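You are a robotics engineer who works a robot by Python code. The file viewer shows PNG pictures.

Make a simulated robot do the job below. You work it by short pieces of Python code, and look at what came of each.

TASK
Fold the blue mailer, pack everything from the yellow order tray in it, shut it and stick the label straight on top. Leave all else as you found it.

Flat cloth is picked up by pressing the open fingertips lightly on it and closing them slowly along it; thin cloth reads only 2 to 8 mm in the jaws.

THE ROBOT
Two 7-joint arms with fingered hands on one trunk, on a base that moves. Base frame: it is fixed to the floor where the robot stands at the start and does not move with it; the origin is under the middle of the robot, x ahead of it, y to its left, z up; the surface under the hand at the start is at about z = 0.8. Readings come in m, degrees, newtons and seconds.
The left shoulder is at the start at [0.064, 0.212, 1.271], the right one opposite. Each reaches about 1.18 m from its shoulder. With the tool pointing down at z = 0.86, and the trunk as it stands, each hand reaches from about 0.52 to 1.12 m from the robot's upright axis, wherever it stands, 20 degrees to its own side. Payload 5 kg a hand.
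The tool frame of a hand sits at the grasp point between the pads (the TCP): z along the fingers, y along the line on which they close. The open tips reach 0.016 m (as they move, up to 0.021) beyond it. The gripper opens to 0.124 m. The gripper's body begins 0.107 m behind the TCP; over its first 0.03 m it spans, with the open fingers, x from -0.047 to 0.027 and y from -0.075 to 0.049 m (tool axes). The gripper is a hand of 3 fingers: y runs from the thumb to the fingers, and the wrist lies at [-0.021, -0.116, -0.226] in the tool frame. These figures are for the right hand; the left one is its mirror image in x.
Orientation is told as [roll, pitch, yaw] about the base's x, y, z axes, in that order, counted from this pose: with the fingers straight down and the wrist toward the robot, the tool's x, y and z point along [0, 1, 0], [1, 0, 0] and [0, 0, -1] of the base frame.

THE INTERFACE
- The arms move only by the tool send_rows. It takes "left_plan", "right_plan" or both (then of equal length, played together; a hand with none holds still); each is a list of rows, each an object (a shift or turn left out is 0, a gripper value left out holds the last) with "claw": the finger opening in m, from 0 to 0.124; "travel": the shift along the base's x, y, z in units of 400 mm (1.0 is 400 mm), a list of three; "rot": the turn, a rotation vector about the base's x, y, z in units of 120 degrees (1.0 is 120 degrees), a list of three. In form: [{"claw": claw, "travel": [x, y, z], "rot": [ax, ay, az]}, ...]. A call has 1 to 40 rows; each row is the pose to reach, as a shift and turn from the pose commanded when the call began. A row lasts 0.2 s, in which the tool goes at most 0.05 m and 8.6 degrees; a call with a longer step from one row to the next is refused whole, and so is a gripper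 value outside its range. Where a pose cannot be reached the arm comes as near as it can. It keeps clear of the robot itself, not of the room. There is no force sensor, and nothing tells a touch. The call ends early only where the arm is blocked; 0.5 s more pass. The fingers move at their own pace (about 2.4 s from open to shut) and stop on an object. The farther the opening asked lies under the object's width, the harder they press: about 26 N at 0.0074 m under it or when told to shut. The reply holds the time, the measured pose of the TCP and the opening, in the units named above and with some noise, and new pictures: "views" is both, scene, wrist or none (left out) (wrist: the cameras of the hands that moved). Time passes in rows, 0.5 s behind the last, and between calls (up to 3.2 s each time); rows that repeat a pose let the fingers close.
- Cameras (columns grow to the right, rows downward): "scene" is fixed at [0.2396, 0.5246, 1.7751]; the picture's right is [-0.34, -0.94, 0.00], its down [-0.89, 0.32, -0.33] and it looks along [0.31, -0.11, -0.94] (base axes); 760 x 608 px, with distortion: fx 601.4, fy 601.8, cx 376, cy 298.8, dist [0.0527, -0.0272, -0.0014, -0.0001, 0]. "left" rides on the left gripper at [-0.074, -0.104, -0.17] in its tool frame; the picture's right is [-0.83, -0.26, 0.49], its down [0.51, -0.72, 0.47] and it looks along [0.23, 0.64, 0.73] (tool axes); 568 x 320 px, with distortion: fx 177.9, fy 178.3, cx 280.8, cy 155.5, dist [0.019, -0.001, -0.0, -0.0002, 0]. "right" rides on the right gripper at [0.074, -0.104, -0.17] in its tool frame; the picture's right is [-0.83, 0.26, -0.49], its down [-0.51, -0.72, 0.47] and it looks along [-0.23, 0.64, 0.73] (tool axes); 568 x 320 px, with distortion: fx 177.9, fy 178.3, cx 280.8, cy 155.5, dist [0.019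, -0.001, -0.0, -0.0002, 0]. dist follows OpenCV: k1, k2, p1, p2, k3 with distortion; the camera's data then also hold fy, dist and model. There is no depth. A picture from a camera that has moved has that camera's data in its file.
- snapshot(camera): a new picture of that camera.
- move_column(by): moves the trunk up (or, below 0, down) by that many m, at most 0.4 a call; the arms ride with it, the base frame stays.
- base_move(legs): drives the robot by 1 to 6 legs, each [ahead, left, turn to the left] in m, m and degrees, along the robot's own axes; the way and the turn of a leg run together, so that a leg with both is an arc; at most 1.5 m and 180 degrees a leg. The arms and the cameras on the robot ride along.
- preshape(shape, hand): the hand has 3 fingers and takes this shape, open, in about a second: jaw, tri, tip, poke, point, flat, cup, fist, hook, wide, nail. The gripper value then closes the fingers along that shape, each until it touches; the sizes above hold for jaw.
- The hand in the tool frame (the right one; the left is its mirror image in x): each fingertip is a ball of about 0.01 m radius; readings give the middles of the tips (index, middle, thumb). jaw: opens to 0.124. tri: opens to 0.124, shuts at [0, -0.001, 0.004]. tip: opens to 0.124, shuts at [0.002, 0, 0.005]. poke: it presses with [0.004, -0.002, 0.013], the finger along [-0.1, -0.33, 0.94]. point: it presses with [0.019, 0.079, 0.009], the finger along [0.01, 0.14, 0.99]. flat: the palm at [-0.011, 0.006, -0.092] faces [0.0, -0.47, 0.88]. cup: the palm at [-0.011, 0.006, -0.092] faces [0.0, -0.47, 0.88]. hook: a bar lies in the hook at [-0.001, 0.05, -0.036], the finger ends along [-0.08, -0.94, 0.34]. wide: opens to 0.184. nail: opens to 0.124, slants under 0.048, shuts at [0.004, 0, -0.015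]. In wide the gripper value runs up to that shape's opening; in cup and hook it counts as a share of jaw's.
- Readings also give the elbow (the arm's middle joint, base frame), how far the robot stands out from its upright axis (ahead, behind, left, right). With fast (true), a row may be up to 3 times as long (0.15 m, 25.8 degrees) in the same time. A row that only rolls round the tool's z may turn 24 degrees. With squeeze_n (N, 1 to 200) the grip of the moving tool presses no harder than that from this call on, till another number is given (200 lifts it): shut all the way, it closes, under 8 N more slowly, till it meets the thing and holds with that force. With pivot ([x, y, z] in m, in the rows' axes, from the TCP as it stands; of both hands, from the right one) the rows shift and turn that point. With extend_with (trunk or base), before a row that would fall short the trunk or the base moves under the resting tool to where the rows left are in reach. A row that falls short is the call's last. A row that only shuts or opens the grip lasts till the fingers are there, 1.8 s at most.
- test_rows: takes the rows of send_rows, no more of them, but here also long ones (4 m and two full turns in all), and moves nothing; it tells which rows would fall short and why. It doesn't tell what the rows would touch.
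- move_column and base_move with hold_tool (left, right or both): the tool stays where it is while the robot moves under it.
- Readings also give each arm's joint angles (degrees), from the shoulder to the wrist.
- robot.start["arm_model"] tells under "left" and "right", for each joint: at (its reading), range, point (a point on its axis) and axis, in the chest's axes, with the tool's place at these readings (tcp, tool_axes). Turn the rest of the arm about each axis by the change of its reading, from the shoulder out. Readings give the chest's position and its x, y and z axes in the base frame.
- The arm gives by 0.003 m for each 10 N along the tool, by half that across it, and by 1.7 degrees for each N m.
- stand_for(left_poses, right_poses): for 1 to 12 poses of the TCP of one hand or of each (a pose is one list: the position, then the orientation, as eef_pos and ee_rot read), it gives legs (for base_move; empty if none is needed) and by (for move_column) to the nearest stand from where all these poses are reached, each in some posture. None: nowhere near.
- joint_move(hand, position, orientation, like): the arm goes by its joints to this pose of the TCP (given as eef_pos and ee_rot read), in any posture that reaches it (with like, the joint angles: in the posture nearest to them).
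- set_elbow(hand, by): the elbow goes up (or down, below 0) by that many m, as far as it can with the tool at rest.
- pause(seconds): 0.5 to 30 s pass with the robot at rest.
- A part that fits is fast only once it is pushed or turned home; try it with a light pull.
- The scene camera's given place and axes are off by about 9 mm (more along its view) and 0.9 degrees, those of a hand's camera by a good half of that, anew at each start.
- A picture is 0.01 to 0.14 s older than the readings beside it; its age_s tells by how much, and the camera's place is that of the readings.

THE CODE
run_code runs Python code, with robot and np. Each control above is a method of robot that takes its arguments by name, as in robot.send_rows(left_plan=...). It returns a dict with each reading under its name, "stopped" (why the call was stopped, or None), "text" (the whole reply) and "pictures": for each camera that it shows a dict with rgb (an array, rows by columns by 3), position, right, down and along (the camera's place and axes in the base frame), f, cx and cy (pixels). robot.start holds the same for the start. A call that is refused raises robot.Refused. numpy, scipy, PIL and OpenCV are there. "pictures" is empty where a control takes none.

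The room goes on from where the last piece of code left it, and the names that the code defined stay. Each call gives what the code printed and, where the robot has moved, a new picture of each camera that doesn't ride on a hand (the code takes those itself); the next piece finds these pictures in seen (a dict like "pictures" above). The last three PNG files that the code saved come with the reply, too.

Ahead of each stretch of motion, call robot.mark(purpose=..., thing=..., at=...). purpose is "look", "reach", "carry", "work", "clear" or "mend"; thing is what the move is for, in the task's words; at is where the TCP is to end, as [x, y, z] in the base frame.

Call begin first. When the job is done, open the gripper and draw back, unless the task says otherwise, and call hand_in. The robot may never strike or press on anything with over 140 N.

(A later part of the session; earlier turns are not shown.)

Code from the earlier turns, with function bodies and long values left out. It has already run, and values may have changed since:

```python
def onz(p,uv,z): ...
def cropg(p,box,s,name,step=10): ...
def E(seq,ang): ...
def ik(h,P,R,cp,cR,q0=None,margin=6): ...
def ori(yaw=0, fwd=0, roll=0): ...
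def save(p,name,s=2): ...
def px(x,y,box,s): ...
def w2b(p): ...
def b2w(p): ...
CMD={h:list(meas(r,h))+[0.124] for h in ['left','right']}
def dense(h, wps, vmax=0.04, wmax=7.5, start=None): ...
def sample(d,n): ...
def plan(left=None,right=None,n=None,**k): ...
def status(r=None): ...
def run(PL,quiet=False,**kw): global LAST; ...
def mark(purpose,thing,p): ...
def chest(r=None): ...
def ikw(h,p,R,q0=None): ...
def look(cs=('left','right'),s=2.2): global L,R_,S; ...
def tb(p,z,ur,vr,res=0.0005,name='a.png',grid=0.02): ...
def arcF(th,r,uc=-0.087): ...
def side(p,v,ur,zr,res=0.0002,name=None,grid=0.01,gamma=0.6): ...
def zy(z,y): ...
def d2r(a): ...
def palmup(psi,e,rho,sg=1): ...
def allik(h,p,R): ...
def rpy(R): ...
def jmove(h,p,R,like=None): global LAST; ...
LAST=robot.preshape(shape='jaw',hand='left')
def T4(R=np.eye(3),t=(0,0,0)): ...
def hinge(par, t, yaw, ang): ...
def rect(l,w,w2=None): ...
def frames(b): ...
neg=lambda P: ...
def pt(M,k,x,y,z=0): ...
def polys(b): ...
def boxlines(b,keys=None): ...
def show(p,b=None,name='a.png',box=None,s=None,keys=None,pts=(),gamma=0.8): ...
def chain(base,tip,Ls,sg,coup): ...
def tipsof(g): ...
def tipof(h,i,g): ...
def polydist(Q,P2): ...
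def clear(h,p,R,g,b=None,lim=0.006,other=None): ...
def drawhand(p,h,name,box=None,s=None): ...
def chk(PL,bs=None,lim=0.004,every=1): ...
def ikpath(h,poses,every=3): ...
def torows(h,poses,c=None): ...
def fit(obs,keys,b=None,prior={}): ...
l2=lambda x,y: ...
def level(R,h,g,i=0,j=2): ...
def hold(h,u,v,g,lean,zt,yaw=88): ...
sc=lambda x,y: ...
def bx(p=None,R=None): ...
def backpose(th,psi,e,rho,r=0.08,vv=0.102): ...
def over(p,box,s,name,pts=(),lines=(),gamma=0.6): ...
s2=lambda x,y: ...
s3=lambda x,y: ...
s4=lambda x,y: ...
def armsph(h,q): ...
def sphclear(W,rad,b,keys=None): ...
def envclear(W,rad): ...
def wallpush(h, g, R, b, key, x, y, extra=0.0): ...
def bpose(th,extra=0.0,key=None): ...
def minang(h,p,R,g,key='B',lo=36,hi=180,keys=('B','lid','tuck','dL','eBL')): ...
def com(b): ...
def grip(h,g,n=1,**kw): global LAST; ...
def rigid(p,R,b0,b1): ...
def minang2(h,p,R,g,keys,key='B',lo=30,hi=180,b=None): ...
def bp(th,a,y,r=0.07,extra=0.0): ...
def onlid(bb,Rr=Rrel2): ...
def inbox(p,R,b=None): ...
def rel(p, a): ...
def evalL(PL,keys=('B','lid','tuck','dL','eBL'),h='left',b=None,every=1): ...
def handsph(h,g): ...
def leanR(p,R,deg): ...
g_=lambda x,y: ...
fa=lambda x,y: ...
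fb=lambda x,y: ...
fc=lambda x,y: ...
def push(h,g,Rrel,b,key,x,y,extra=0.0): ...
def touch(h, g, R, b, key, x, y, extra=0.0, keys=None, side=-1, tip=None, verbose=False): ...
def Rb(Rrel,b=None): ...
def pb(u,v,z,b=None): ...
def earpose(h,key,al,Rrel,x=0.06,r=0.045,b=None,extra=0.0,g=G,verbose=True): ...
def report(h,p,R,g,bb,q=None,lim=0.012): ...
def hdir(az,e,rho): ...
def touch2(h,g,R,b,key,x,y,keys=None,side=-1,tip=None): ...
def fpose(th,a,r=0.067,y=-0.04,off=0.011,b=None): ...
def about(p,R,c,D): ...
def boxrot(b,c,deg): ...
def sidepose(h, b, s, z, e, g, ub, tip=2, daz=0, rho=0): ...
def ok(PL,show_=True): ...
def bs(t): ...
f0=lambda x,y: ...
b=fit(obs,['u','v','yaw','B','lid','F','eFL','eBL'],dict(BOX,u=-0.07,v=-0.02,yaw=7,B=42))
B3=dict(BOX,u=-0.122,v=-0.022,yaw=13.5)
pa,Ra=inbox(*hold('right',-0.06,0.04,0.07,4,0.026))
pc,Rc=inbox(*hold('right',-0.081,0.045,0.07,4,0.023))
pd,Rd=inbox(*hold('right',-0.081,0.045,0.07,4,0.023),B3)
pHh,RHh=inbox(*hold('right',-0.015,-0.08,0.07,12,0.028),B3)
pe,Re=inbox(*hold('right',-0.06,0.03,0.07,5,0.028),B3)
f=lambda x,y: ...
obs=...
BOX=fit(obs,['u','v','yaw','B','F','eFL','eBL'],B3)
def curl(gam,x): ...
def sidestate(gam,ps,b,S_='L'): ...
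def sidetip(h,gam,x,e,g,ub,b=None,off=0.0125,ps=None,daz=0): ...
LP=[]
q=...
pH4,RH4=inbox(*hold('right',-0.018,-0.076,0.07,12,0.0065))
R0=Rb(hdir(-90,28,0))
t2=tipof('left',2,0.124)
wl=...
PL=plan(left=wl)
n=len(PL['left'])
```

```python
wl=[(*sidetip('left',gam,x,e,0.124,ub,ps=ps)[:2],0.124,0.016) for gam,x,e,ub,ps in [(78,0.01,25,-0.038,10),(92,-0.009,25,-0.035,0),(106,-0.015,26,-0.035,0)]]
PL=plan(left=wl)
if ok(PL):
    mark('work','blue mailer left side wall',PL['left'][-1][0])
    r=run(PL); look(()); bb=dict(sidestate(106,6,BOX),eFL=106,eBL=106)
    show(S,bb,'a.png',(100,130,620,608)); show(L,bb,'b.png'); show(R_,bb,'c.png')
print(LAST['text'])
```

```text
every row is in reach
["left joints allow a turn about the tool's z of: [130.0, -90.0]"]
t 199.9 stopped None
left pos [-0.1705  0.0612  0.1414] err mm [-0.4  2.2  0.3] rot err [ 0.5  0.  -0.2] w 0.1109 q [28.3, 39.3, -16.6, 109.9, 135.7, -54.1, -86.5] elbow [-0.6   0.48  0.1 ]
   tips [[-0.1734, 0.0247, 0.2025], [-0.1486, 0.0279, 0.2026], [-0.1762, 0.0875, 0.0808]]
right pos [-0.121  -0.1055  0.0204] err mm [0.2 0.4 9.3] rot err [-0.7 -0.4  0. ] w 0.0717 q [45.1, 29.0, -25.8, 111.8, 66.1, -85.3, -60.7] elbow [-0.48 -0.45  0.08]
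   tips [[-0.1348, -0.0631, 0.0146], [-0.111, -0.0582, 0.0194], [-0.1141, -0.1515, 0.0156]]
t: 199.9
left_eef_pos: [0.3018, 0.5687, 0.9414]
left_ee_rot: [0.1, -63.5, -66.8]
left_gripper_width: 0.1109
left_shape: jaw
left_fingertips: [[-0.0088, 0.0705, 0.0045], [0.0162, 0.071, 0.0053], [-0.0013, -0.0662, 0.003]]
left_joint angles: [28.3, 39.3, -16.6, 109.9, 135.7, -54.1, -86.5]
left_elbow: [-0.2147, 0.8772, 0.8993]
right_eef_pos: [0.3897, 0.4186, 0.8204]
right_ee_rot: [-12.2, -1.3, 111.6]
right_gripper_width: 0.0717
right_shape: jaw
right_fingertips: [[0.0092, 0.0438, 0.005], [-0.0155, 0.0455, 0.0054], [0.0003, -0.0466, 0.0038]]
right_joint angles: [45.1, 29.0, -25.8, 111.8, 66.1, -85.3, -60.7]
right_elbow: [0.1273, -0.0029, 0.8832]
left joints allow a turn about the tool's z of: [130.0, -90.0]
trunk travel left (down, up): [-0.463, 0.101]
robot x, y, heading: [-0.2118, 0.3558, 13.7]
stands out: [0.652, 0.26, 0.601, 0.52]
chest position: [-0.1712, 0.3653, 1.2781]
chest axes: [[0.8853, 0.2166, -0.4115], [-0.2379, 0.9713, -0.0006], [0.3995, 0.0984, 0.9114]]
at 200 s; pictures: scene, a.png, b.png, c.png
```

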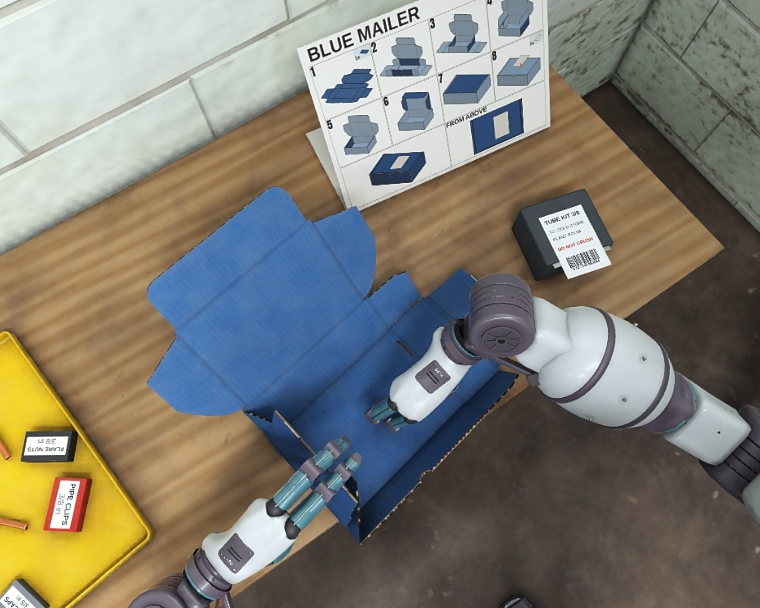

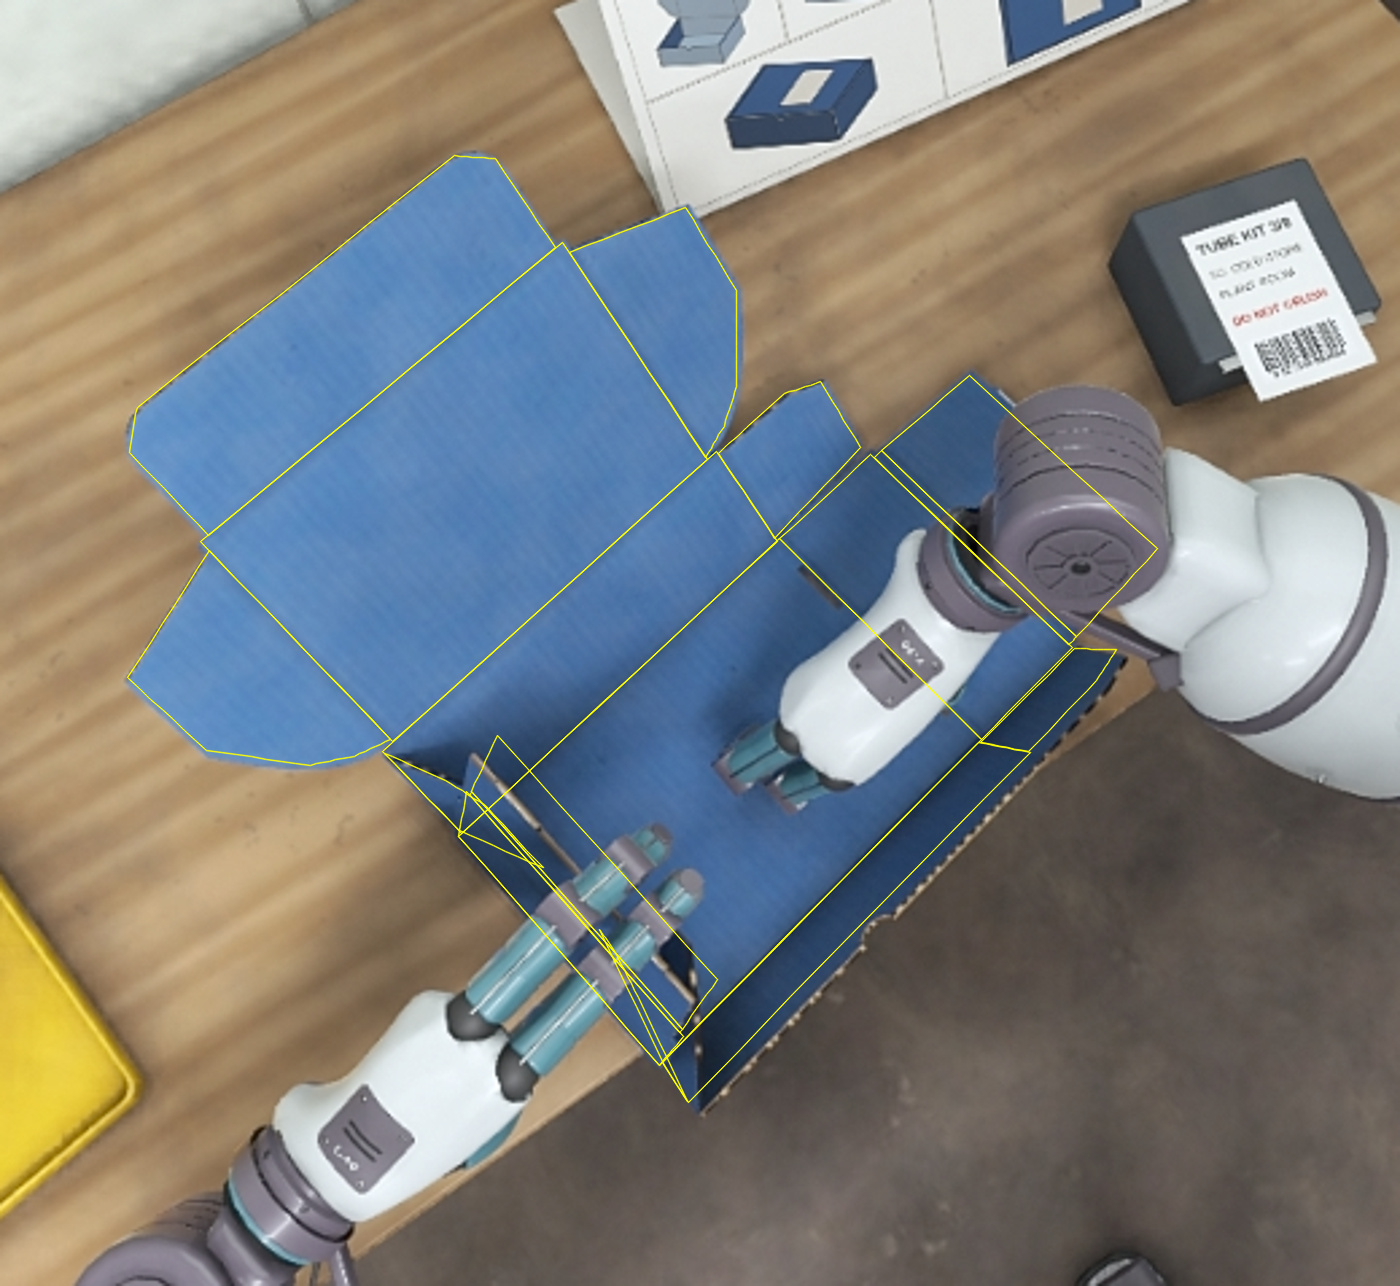

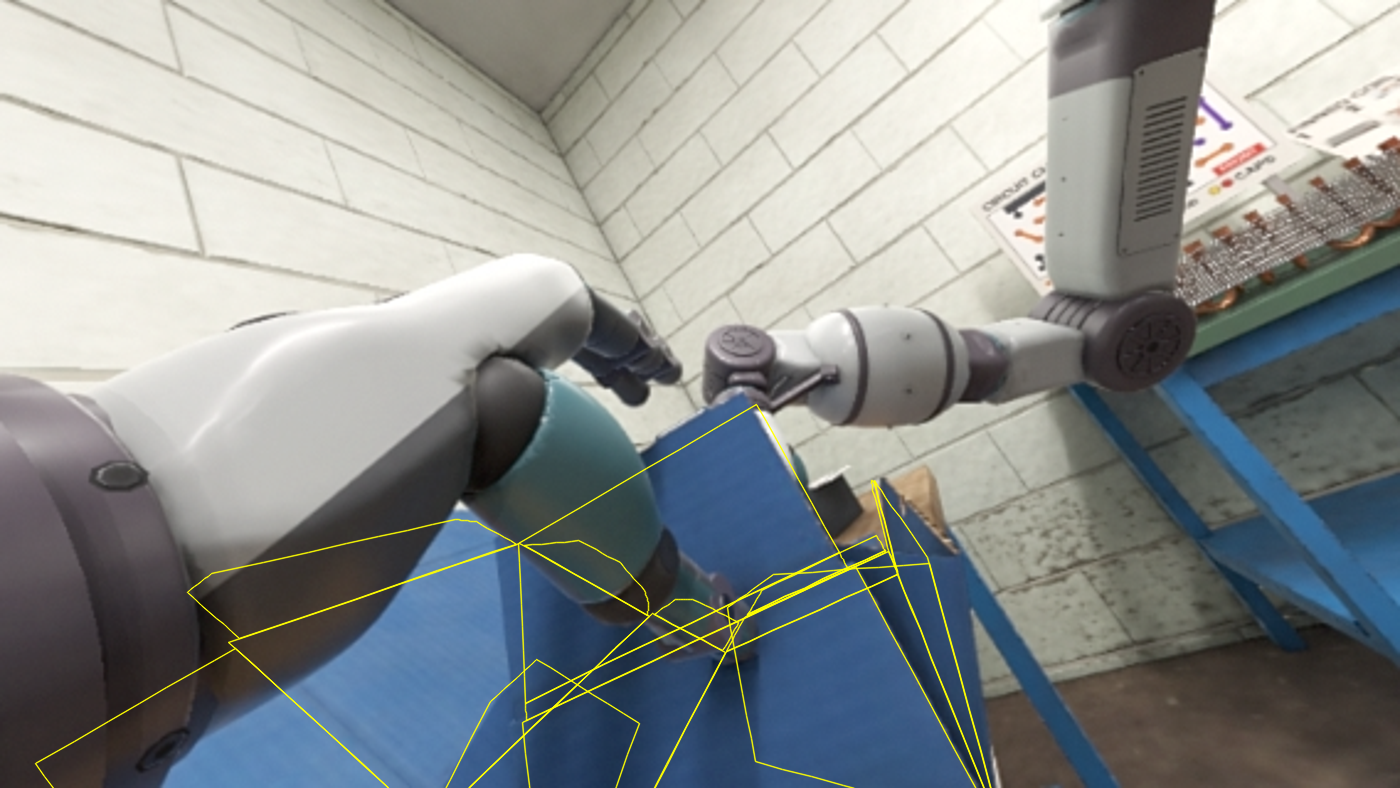

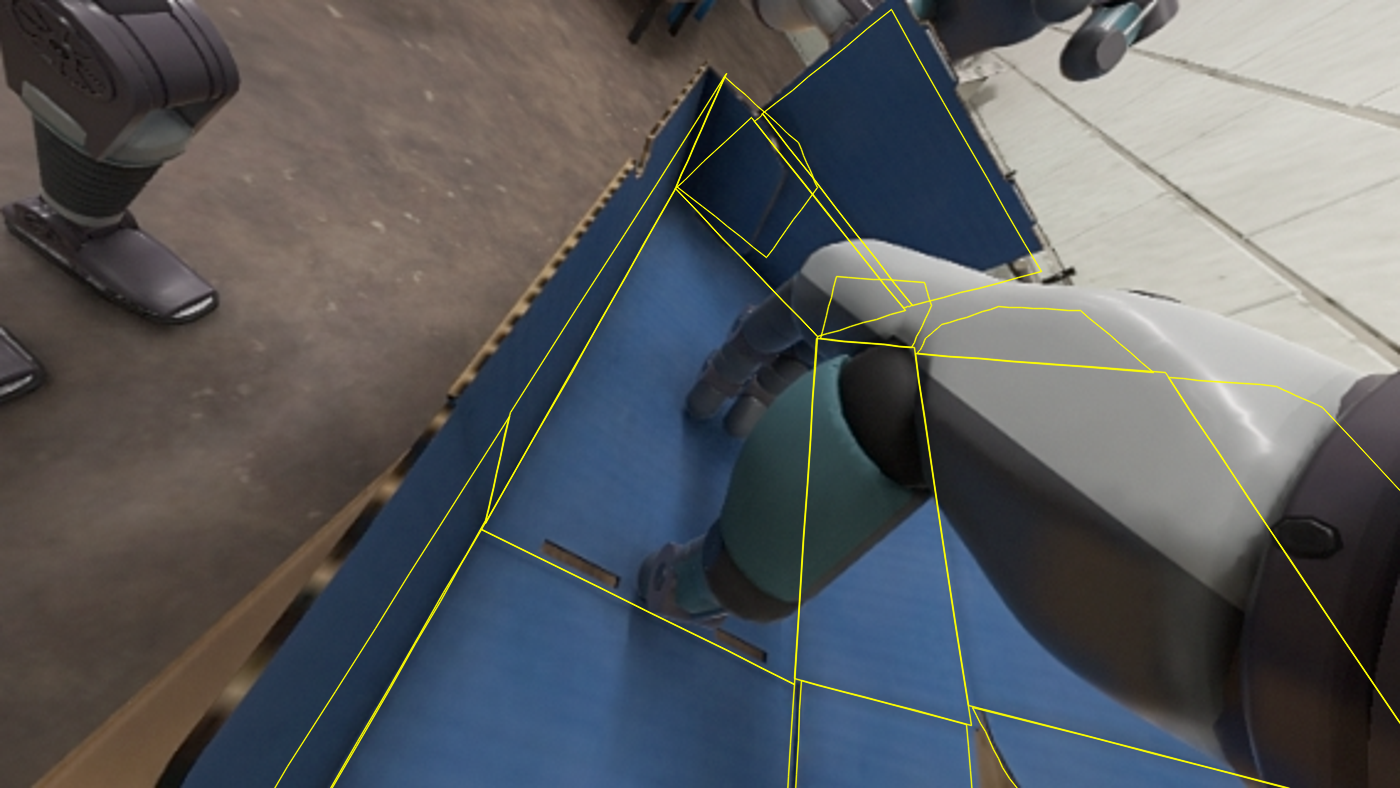

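```python
cropg(S,(500,20,700,160),6,'a.png',10)
tb(S,0.0,(-0.25,0.6),(-0.75,0.6),0.001,'b.png',0.05)
```

```text
at 200 s; pictures: a.png, b.png
```

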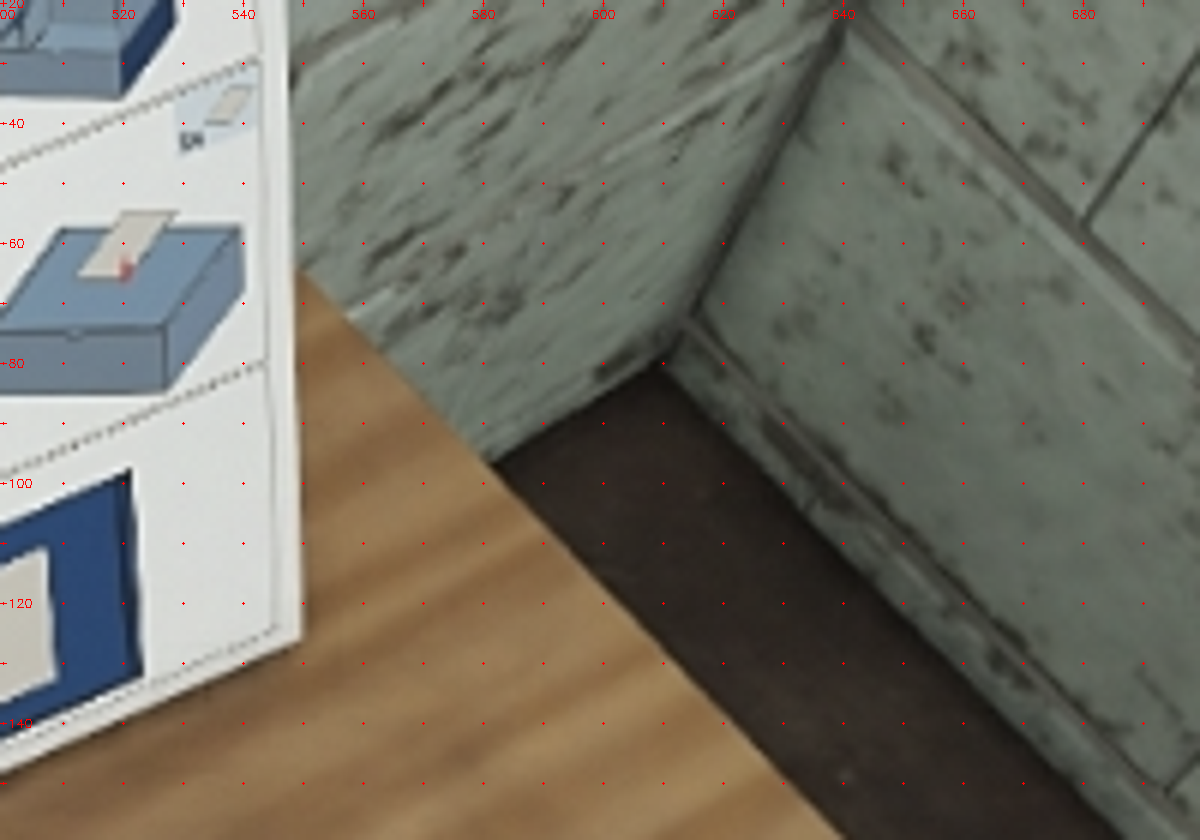

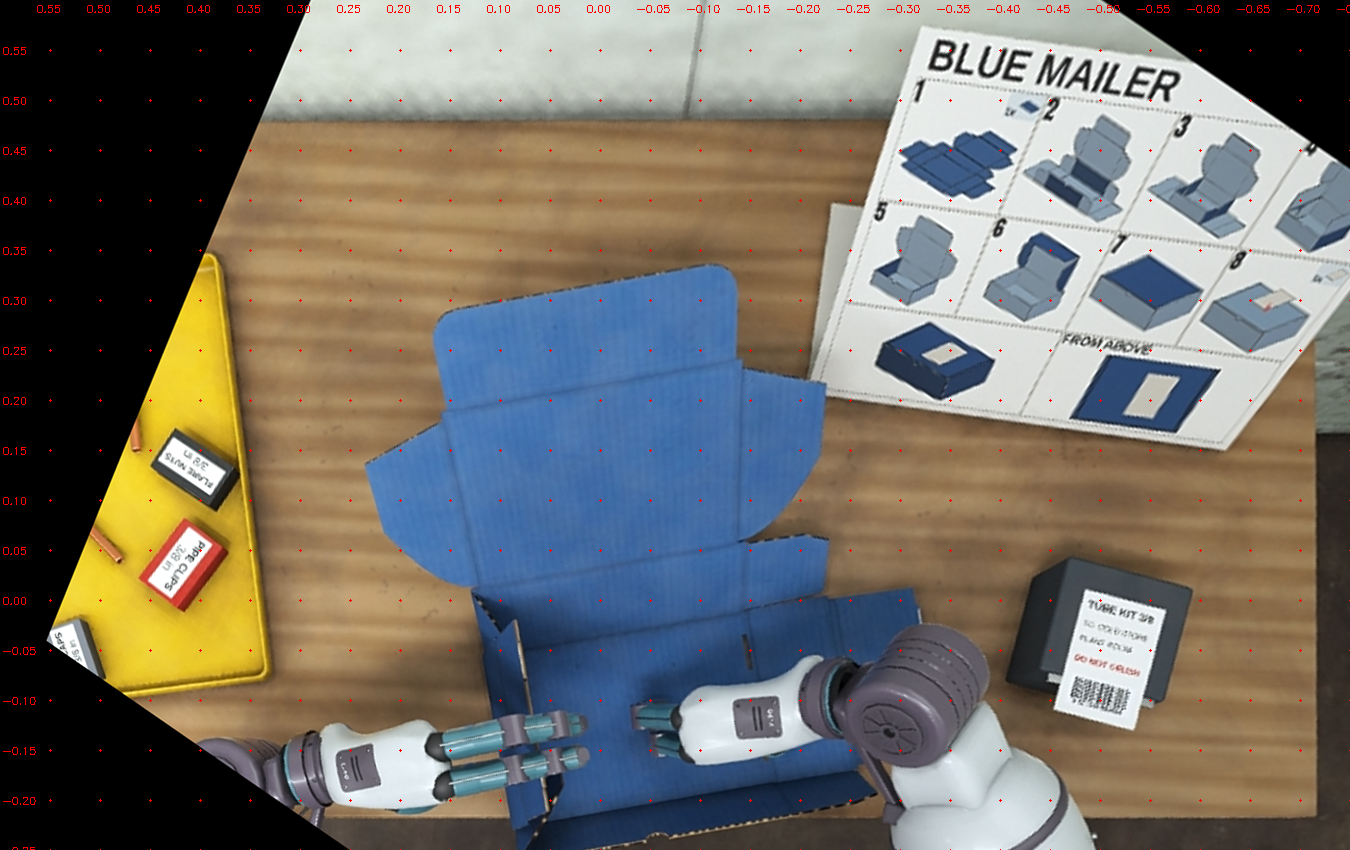

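```python
fa=lambda x,y:px(x,y,(500,20),6)
print(b2w(onz(S,[fa(497,463),fa(655,362)],0.0)).round(3))
print(b2w(onz(S,[fa(655,362),fa(1110,835)],0.0)).round(3))
print(b2w(np.r_[LAST['robot x, y, heading'][:2],0.8]))
```

```text
[[ 0.495 -1.336 -0.8  ]
 [ 0.497 -1.457 -0.8  ]]
[[ 0.497 -1.457 -0.8  ]
 [ 0.11  -1.454 -0.8  ]]
[-0.72007822 -0.02303787  0.        ]
at 200 s; pictures: none, as the robot has not moved
```

```python
UW=0.495
BW=dict(BOX,u=UW-0.099,v=0.125,yaw=0,B=82,lid=8,F=86,eFL=90,eBL=90,oL=90,sL=0,iL=0)
LPs=[sidepose('left',BW,*a[:5],daz=a[5]) for a in [(-0.12,0.06,28,0.124,-0.02,15),(-0.012,0.075,20,0.06,-0.01,12),(-0.012,0.06,50,0.09,-0.01,8),(-0.012,0.05,75,0.08,-0.01,0),(-0.012,0.04,90,0.01,-0.01,0)]]
pA,RA=inbox((-0.09,-0.025,0.055),ori(0,20),BW)
tob=lambda p,R:list(map(float,w2b(p)))+rpy(R)
r=robot.stand_for(left_poses=[tob(*a) for a in LPs],right_poses=[tob(pA,RA)]); print(r['text'])
c,cR=chest()
for du,dv,dz in [(0.17,0.13,0),(0.22,0.13,0),(0.22,0.13,-0.1),(0.26,0.13,0)]:
    print('--',du,dv,dz); q=np.array(LAST['left_joint angles'])
    for p,R in LPs:
        o=ik('left',p,R,c+[du,dv,dz],cR,q); q=o[0]; print('   ',o[0].round(0),round(o[1],4),o[3].round(2))
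    o=ik('right',pA,RA,c+[du,dv,dz],cR,LAST['right_joint angles']); print('  R',o[0].round(0),round(o[1],4),o[3].round(2))
```

```text
legs: [[0.375, 0.075, 0.0]]
by: -0.1
-- 0.17 0.13 0
    [  87.   17.   12.    9.   93.  -94. -106.] 0.0061 [-0.07  0.46  0.3 ]
    [  85.   11.   15.    9.   97.  -93. -109.] 0.0106 [-0.06  0.42  0.27]
    [  92.   10.  -10.   11.   91.  -87. -101.] 0.0004 [-0.04  0.4   0.32]
    [ 97.   7. -34.  10.  87. -85. -98.] 0.0011 [-0.03  0.36  0.36]
    [ 97.   9. -52.  16.  89. -82. -92.] 0.0001 [-0.03  0.37  0.35]
  R [ 71.  24. -60.  94.   3. -68.  62.] 0.0 [-0.15 -0.27  0.18]
-- 0.22 0.13 0
    [ 72.  20.  -1.  37. 113. -90. -94.] 0.0 [-0.08  0.48  0.19]
    [ 73.  12.   2.  31. 113. -92. -99.] 0.0 [-0.06  0.42  0.19]
    [ 76.  19. -24.  45. 107. -80. -86.] 0.0 [-0.06  0.46  0.21]
    [ 86.  22. -50.  45. 103. -79. -81.] 0.0 [-0.03  0.47  0.28]
    [ 90.  24. -62.  47.  98. -77. -76.] 0.0 [-0.02  0.48  0.3 ]
  R [ 65.  24. -56. 102.  -1. -73.  60.] 0.0 [-0.13 -0.28  0.15]
-- 0.22 0.13 -0.1
    [ 71.  22.  -2.  51. 115. -86. -81.] 0.0 [-0.09  0.49  0.09]
    [ 71.  14.  -0.  49. 116. -86. -86.] 0.0 [-0.08  0.43  0.07]
    [ 79.  23. -26.  55. 109. -79. -75.] 0.0 [-0.06  0.49  0.13]
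    [ 92.  25. -52.  52. 106. -81. -73.] 0.0 [-0.02  0.5   0.22]
    [ 97.  27. -65.  53. 102. -80. -70.] 0.0 [-0.01  0.51  0.25]
  R [ 85.  31. -72. 107.  13. -79.  71.] 0.0 [-0.06 -0.32  0.17]
-- 0.26 0.13 0
    [ 63.  21.  -1.  51. 116. -87. -88.] 0.0 [-0.09  0.49  0.15]
    [ 64.  14.  -0.  47. 118. -88. -93.] 0.0 [-0.08  0.43  0.13]
    [ 69.  23. -24.  58. 108. -78. -80.] 0.0 [-0.06  0.49  0.18]
    [ 82.  27. -50.  58. 104. -76. -75.] 0.0 [-0.02  0.51  0.25]
    [ 88.  30. -63.  60.  98. -75. -70.] 0.0 [-0.01  0.53  0.29]
  R [ 59.  23. -51. 107.  -4. -76.  56.] 0.0 [-0.13 -0.27  0.11]
at 202 s; pictures: scene
```

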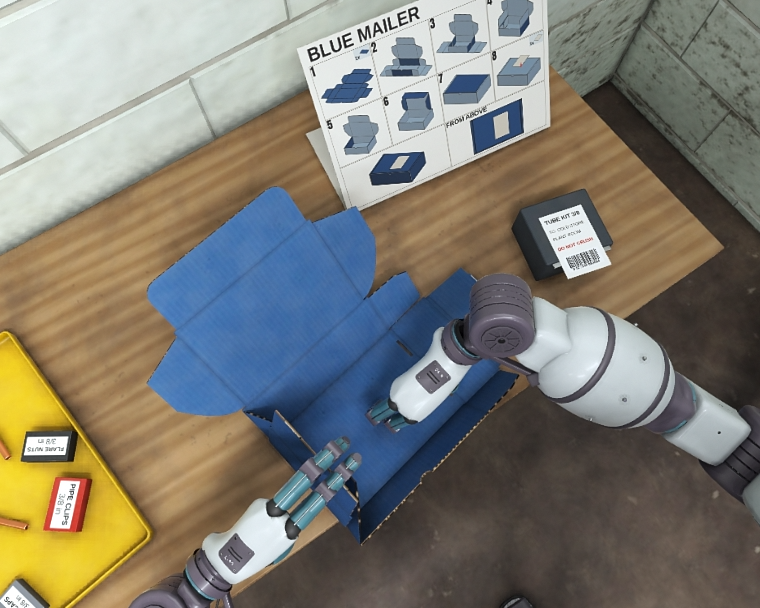

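```python
print('toe',b2w(onz(S,[(518,597)],0.03)).round(3))
BOX.update(F=66,oL=42,sL=3,iL=3,eFL=80,eBL=75)
wl=[(*sidepose('left',BOX,-0.04,0.08,25,0.124,-0.035),0.124,0.022),(*sidepose('left',BOX,-0.11,0.095,26,0.124,-0.03),0.124,0.028),(*sidepose('left',BOX,-0.17,0.115,28,0.124,-0.025),0.124,0.03),(*sidepose('left',BOX,-0.18,0.17,32,0.124,-0.02,daz=8),0.124,0.03)]
Lf=plan(left=wl)['left']; print(len(Lf))
def fpinch(b,r=0.058,v=-0.028,fwd=None,up=0.0):
    M=frames(b); R=Rb(ori(0,90-b['F']+5 if fwd is None else fwd),b); return pt(M,'F',r+up,-v)-R@np.array([0,0,0.004]),R
pp,Rp_=fpinch(BOX,up=0.05)
pr,Rr,_=CMD['right']
wr=[(pr+[0,0,0.03],Rr,0.07,0.02),(pb(-0.05,-0.06,0.11),Rb(ori(55,18)),0.055,0.03),(pp,Rp_,0.04,0.03)]
Rg=[(pr,Rr,0.07)]*4+plan(right=wr)['right']; n=len(Rg); print(n)
PL={'left':Lf+[Lf[-1]]*(n-len(Lf)),'right':Rg}
chk({'right':Rg[4:]},BOX,0.01)
for gam in (35,45,55): print(gam,[min([v[1] for v in clear('left',*Lf[i],dict(BOX,oL=gam),0.05).values()]+[50]) for i in range(len(Lf))])
evalL(PL,keys=('F',),h='right',every=4); ok(PL)
```

```text
toe [[-0.618 -0.155 -0.77 ]]
9
18
9 {'right': {'F': ('thumb', 4)}}
10 {'right': {'F': ('thumb', 5)}}
35 [-11, 9, 6, -2, -10, -5, 25, 45, 50]
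45 [-11, -8, -15, -12, 5, 21, 44, 50, 50]
55 [-20, -12, -12, 9, 29, 50, 50, 50, 50]
0 [-0.121 -0.106  0.011] 0.07 {'F': 55} env -5 arm 118 155 [ 68  49 -62 111  82 -57 -53] 0.0
4 [-0.121 -0.106  0.031] 0.07 {'F': 60} env 14 arm 128 167 [ 70  49 -63 112  83 -57 -52] 0.0
8 [-0.148 -0.099  0.09 ] 0.059 {'F': 45} env 65 arm 175 199 [ 62  55 -53 122  77 -48 -25] 0.0
12 [-0.188 -0.09   0.108] 0.05 {'F': 11} env 80 arm 201 228 [ 49  58 -49 137  32 -44  27] 0.0
16 [-0.234 -0.081  0.104] 0.042 {'F': 19} env 85 arm 203 230 [ 64  54 -84 143 -20 -72  80] 0.0308
17 [-0.246 -0.079  0.103] 0.04 {'F': 28} env 90 arm 205 229 [ 50  46 -75 143 -31 -83  74] 0.0322
right hand would fall short: row 16, 17, 18 (row 16: joint 4 at its end (1 is at the shoulder); short by 0.012 m and 7.0 degrees; the last pose is in reach with the trunk moved by 0.05 m; with extend_with the robot looks for a pla
at 204 s; pictures: scene
```

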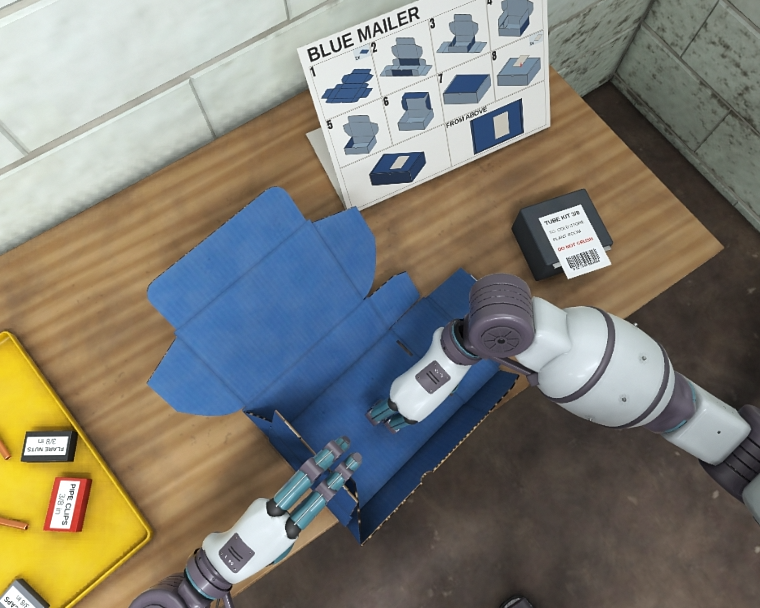

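```python
def fpinch(b,r=0.056,v=-0.028,fwd=15,sl=30,up=0.0):
    M=frames(b); R=Rb(E('y',-fwd)@E('x',sl)@ori(0,0),b); return pt(M,'F',r+up,-v)-R@np.array([0,0,0.004]),R
for fwd,sl in [(15,30),(15,40),(8,35)]:
    pp,Rp_=fpinch(BOX,up=0.045,v=-0.045,fwd=fwd,sl=sl); pq,_=fpinch(BOX,fwd=fwd,sl=sl); print(Rp_[:,2].round(2),end=' ')
    wr=[(pr+[0,0,0.03],Rr,0.07,0.02),(pb(-0.04,-0.07,0.115),Rb(E('x',sl/2)@ori(50,10)),0.055,0.03),(pb(-0.1,-0.055,0.112),Rp_,0.045,0.03),(pp,Rp_,0.04,0.02)]
    Rg=[(pr,Rr,0.07)]*4+plan(right=wr+[(pq,Rp_,0.04,0.015)])['right']
    print(len(Rg),ikw('right',pp,Rp_)[:2],end=' '); ok({'right':Rg}); chk({'right':Rg[5:]},BOX,0.007)
```

```text
[ 0.14  0.53 -0.84] 23 (array([ 25.,  54., -32., 143.,  21., -48.,  62.]), np.float64(0.0)) every row is in reach
[ 0.09  0.67 -0.74] 23 (array([ 19.,  54., -25., 139.,  33., -36.,  56.]), np.float64(0.0)) every row is in reach
[ 0.02  0.58 -0.81] 24 (array([ 31.,  57., -35., 140.,  32., -46.,  65.]), np.float64(0.0)) every row is in reach
at 207 s; pictures: scene
```

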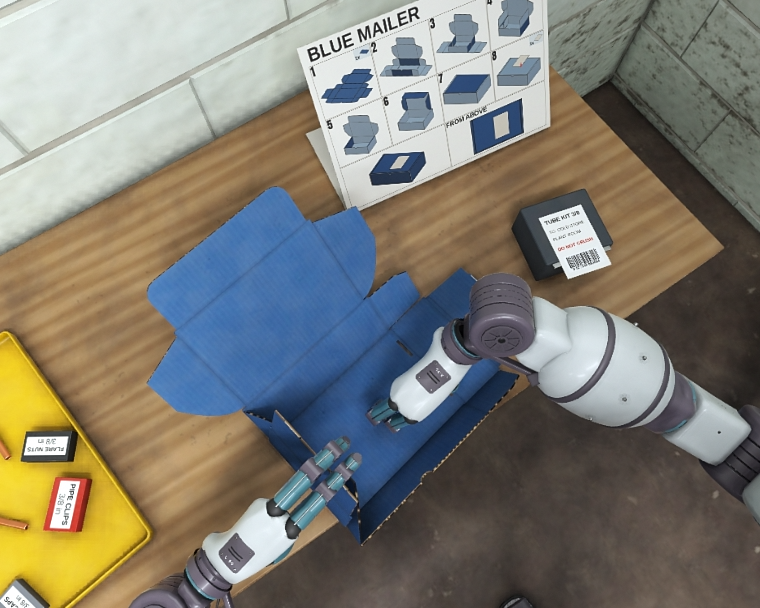

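```python
pp,Rp_=fpinch(BOX,up=0.045,v=-0.045,sl=35)
wr=[(pr+[0,0,0.03],Rr,0.07,0.02),(pb(-0.04,-0.07,0.115),Rb(E('x',17)@ori(50,10)),0.055,0.03),(pb(-0.1,-0.055,0.112),Rp_,0.045,0.03),(pp,Rp_,0.04,0.02)]
Rg=[(pr,Rr,0.07)]*5+plan(right=wr)['right']; n=len(Rg)
PL={'left':Lf+[Lf[-1]]*(n-len(Lf)),'right':Rg}
if ok(PL):
    mark('reach','blue mailer front wall',pp)
    r=run(PL); look(())
    show(S,BOX,'a.png',(100,130,620,608)); show(L,BOX,'b.png'); show(R_,BOX,'c.png')
```

```text
every row is in reach
["left joints allow a turn about the tool's z of: [130.0, -70.0]", "right joints allow a turn about the tool's z of: [10.0, -230.0]"]
t 214.7 stopped None
left pos [-0.1812  0.2431  0.2327] err mm [-0.2  1.6 -0.4] rot err [-0.1 -0.1  0.3] w 0.1194 q [15.7, 52.3, 8.2, 114.1, 142.8, -57.5, -78.8] elbow [-0.67  0.57  0.18]
   tips [[-0.177, 0.2013, 0.2902], [-0.1529, 0.2081, 0.2902], [-0.1933, 0.2781, 0.1702]]
right pos [-0.239  -0.0959  0.0982] err mm [-0.2  1.   1.8] rot err [-0.1 -0.1  0.1] w 0.041 q [9.5, 13.0, -0.6, 141.2, 41.9, -68.6, 14.0] elbow [-0.74 -0.34  0.01]
   tips [[-0.2134, -0.0825, 0.1064], [-0.206, -0.0994, 0.0935], [-0.2673, -0.0992, 0.0877]]
at 215 s; pictures: scene, a.png, b.png, c.png
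```

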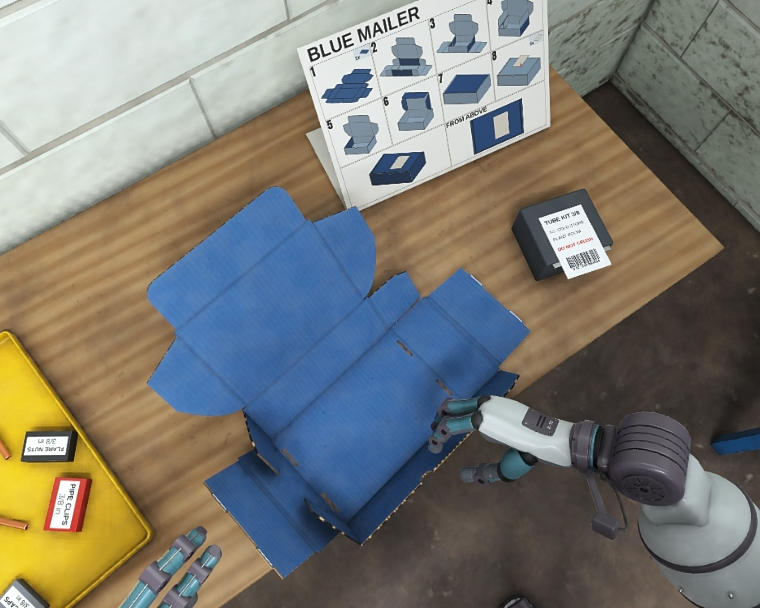

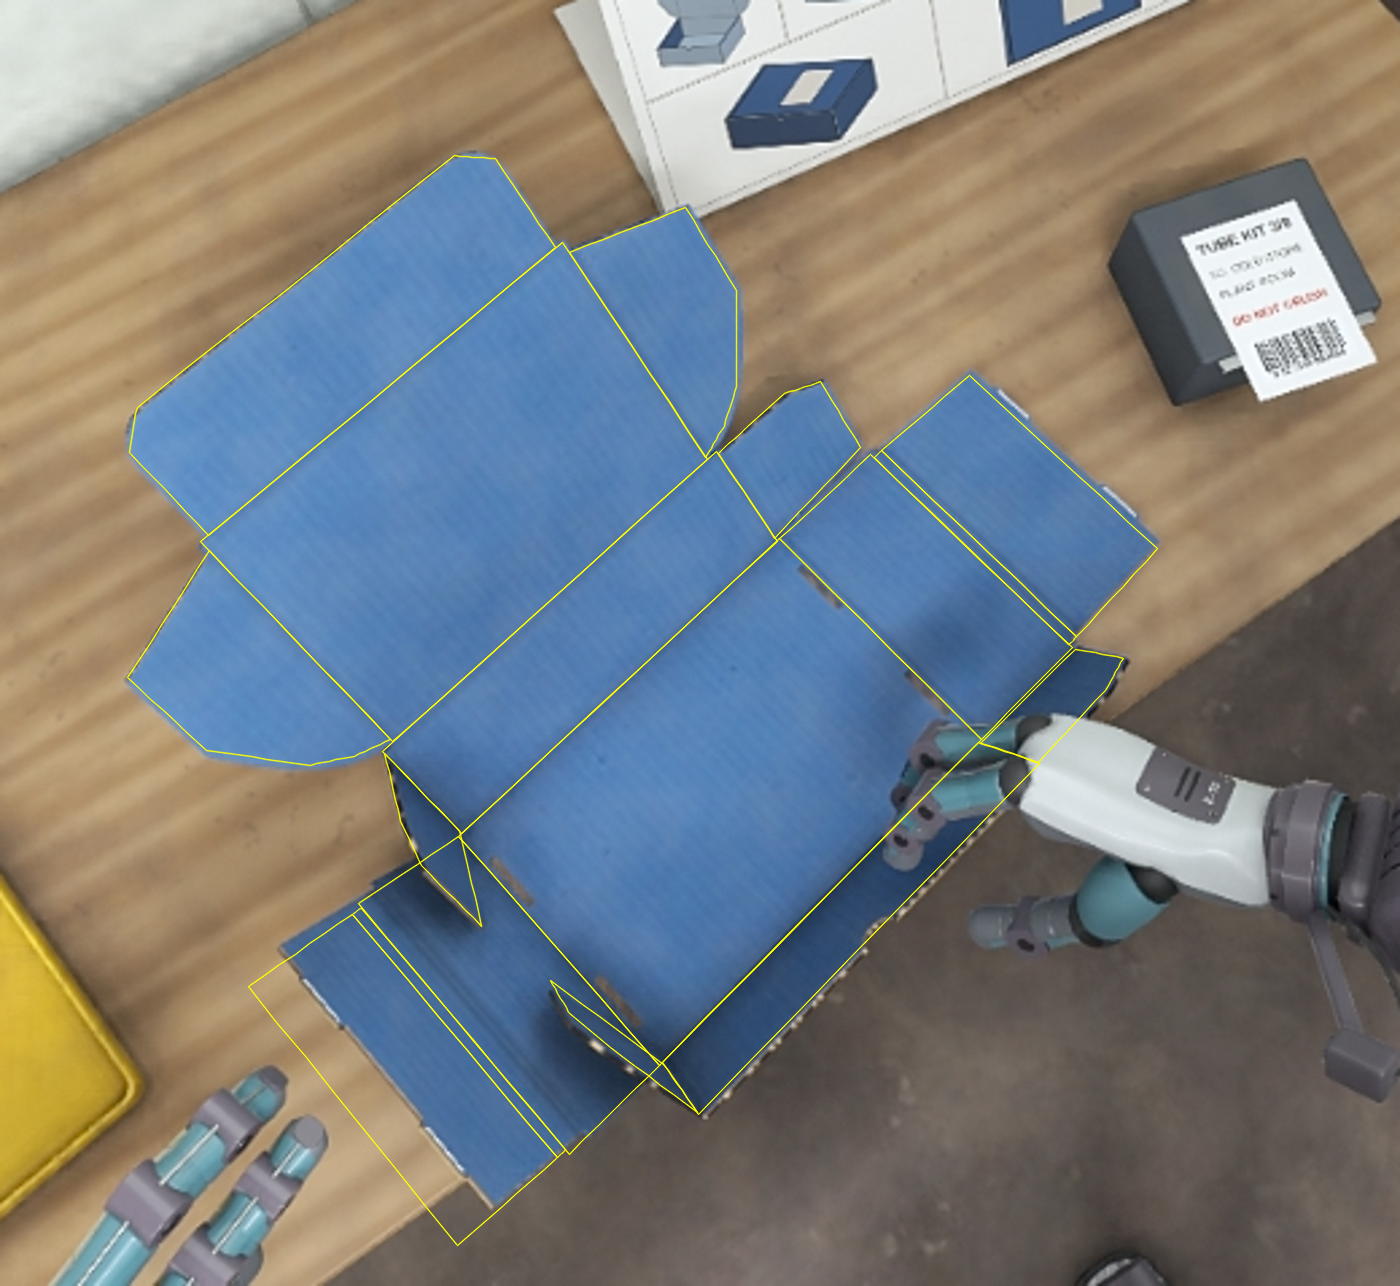

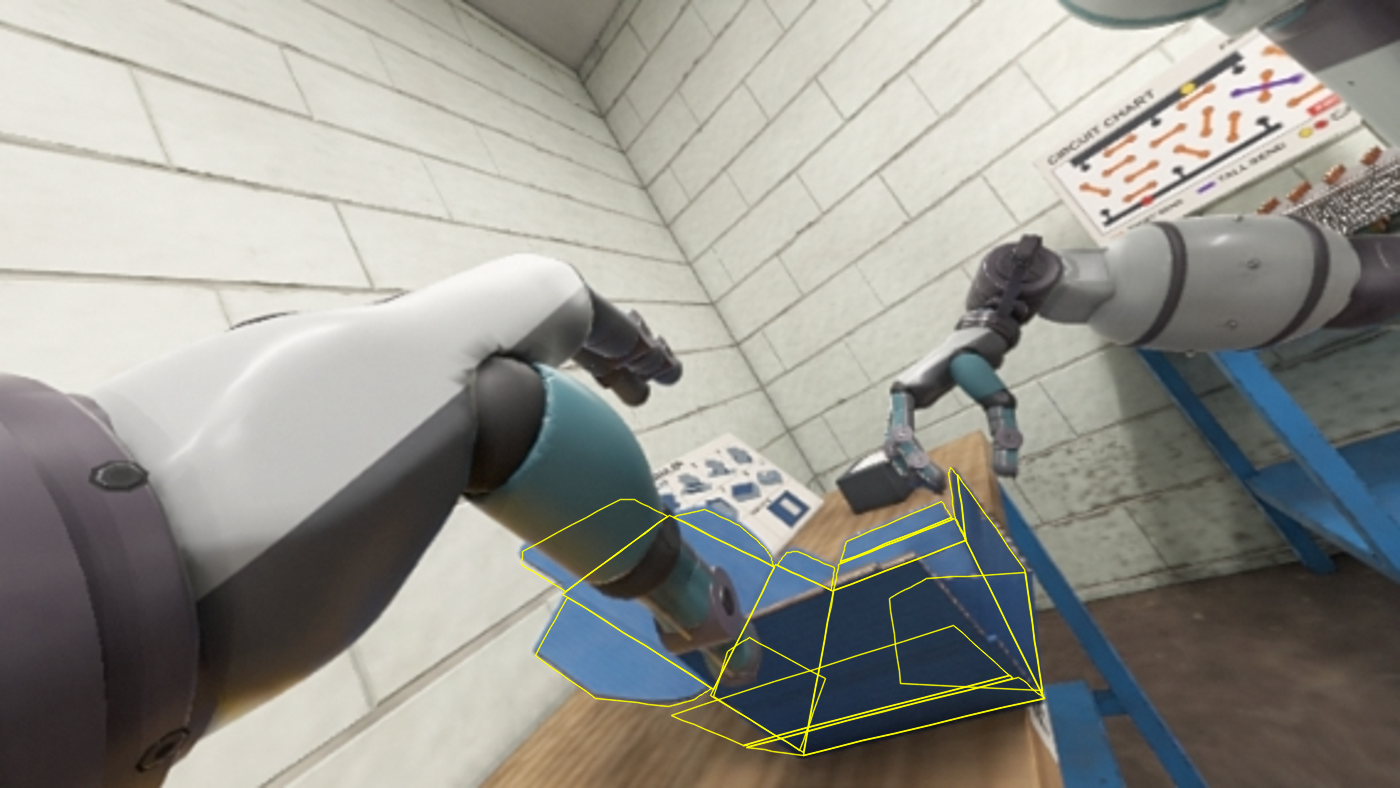

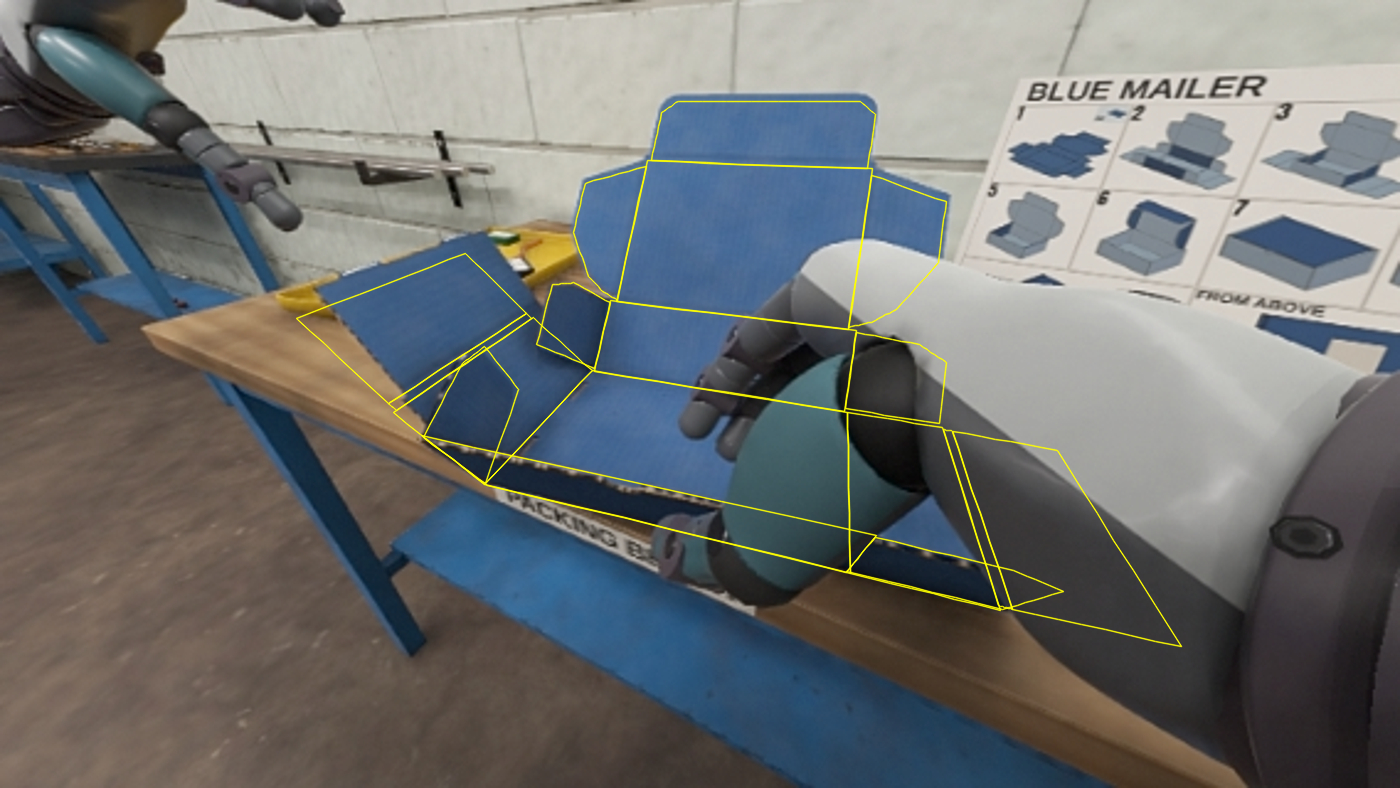

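```python
import inspect
look(())
print(BOX)
print(status())
save(S['rgb'],'s.png') if False else None
```

```text
{'u': -0.11967935693333935, 'v': -0.028504543052779163, 'z': 0.001, 'yaw': 9.706440673746355, 'pitch': 0, 'roll': 0, 'F': 66, 'B': 47.48881488245095, 'lid': 1.5, 'tuck': 0, 'eFL': 80, 'eFR': 0, 'eBL': 75, 'eBR': -5, 'dL': 0, 'dR': 0, 'oL': 42, 'sL': 3, 'iL': 3, 'oR': 0, 'sR': 0, 'iR': 0}
t 214.7 stopped None
left pos [-0.1812  0.2431  0.2327] err mm [-0.2  1.6 -0.4] rot err [-0.1 -0.1  0.3] w 0.1194 q [15.7, 52.3, 8.2, 114.1, 142.8, -57.5, -78.8] elbow [-0.67  0.57  0.18]
   tips [[-0.177, 0.2013, 0.2902], [-0.1529, 0.2081, 0.2902], [-0.1933, 0.2781, 0.1702]]
right pos [-0.239  -0.0959  0.0982] err mm [-0.2  1.   1.8] rot err [-0.1 -0.1  0.1] w 0.041 q [9.5, 13.0, -0.6, 141.2, 41.9, -68.6, 14.0] elbow [-0.74 -0.34  0.01]
   tips [[-0.2134, -0.0825, 0.1064], [-0.206, -0.0994, 0.0935], [-0.2673, -0.0992, 0.0877]]
None
at 215 s; pictures: none, as the robot has not moved
```

```python
BOX['oL']=53
show(S,BOX,'a.png')
save(L,'l.png'); save(R_,'r.png')
```

```text
at 215 s; pictures: a.png, l.png, r.png
```

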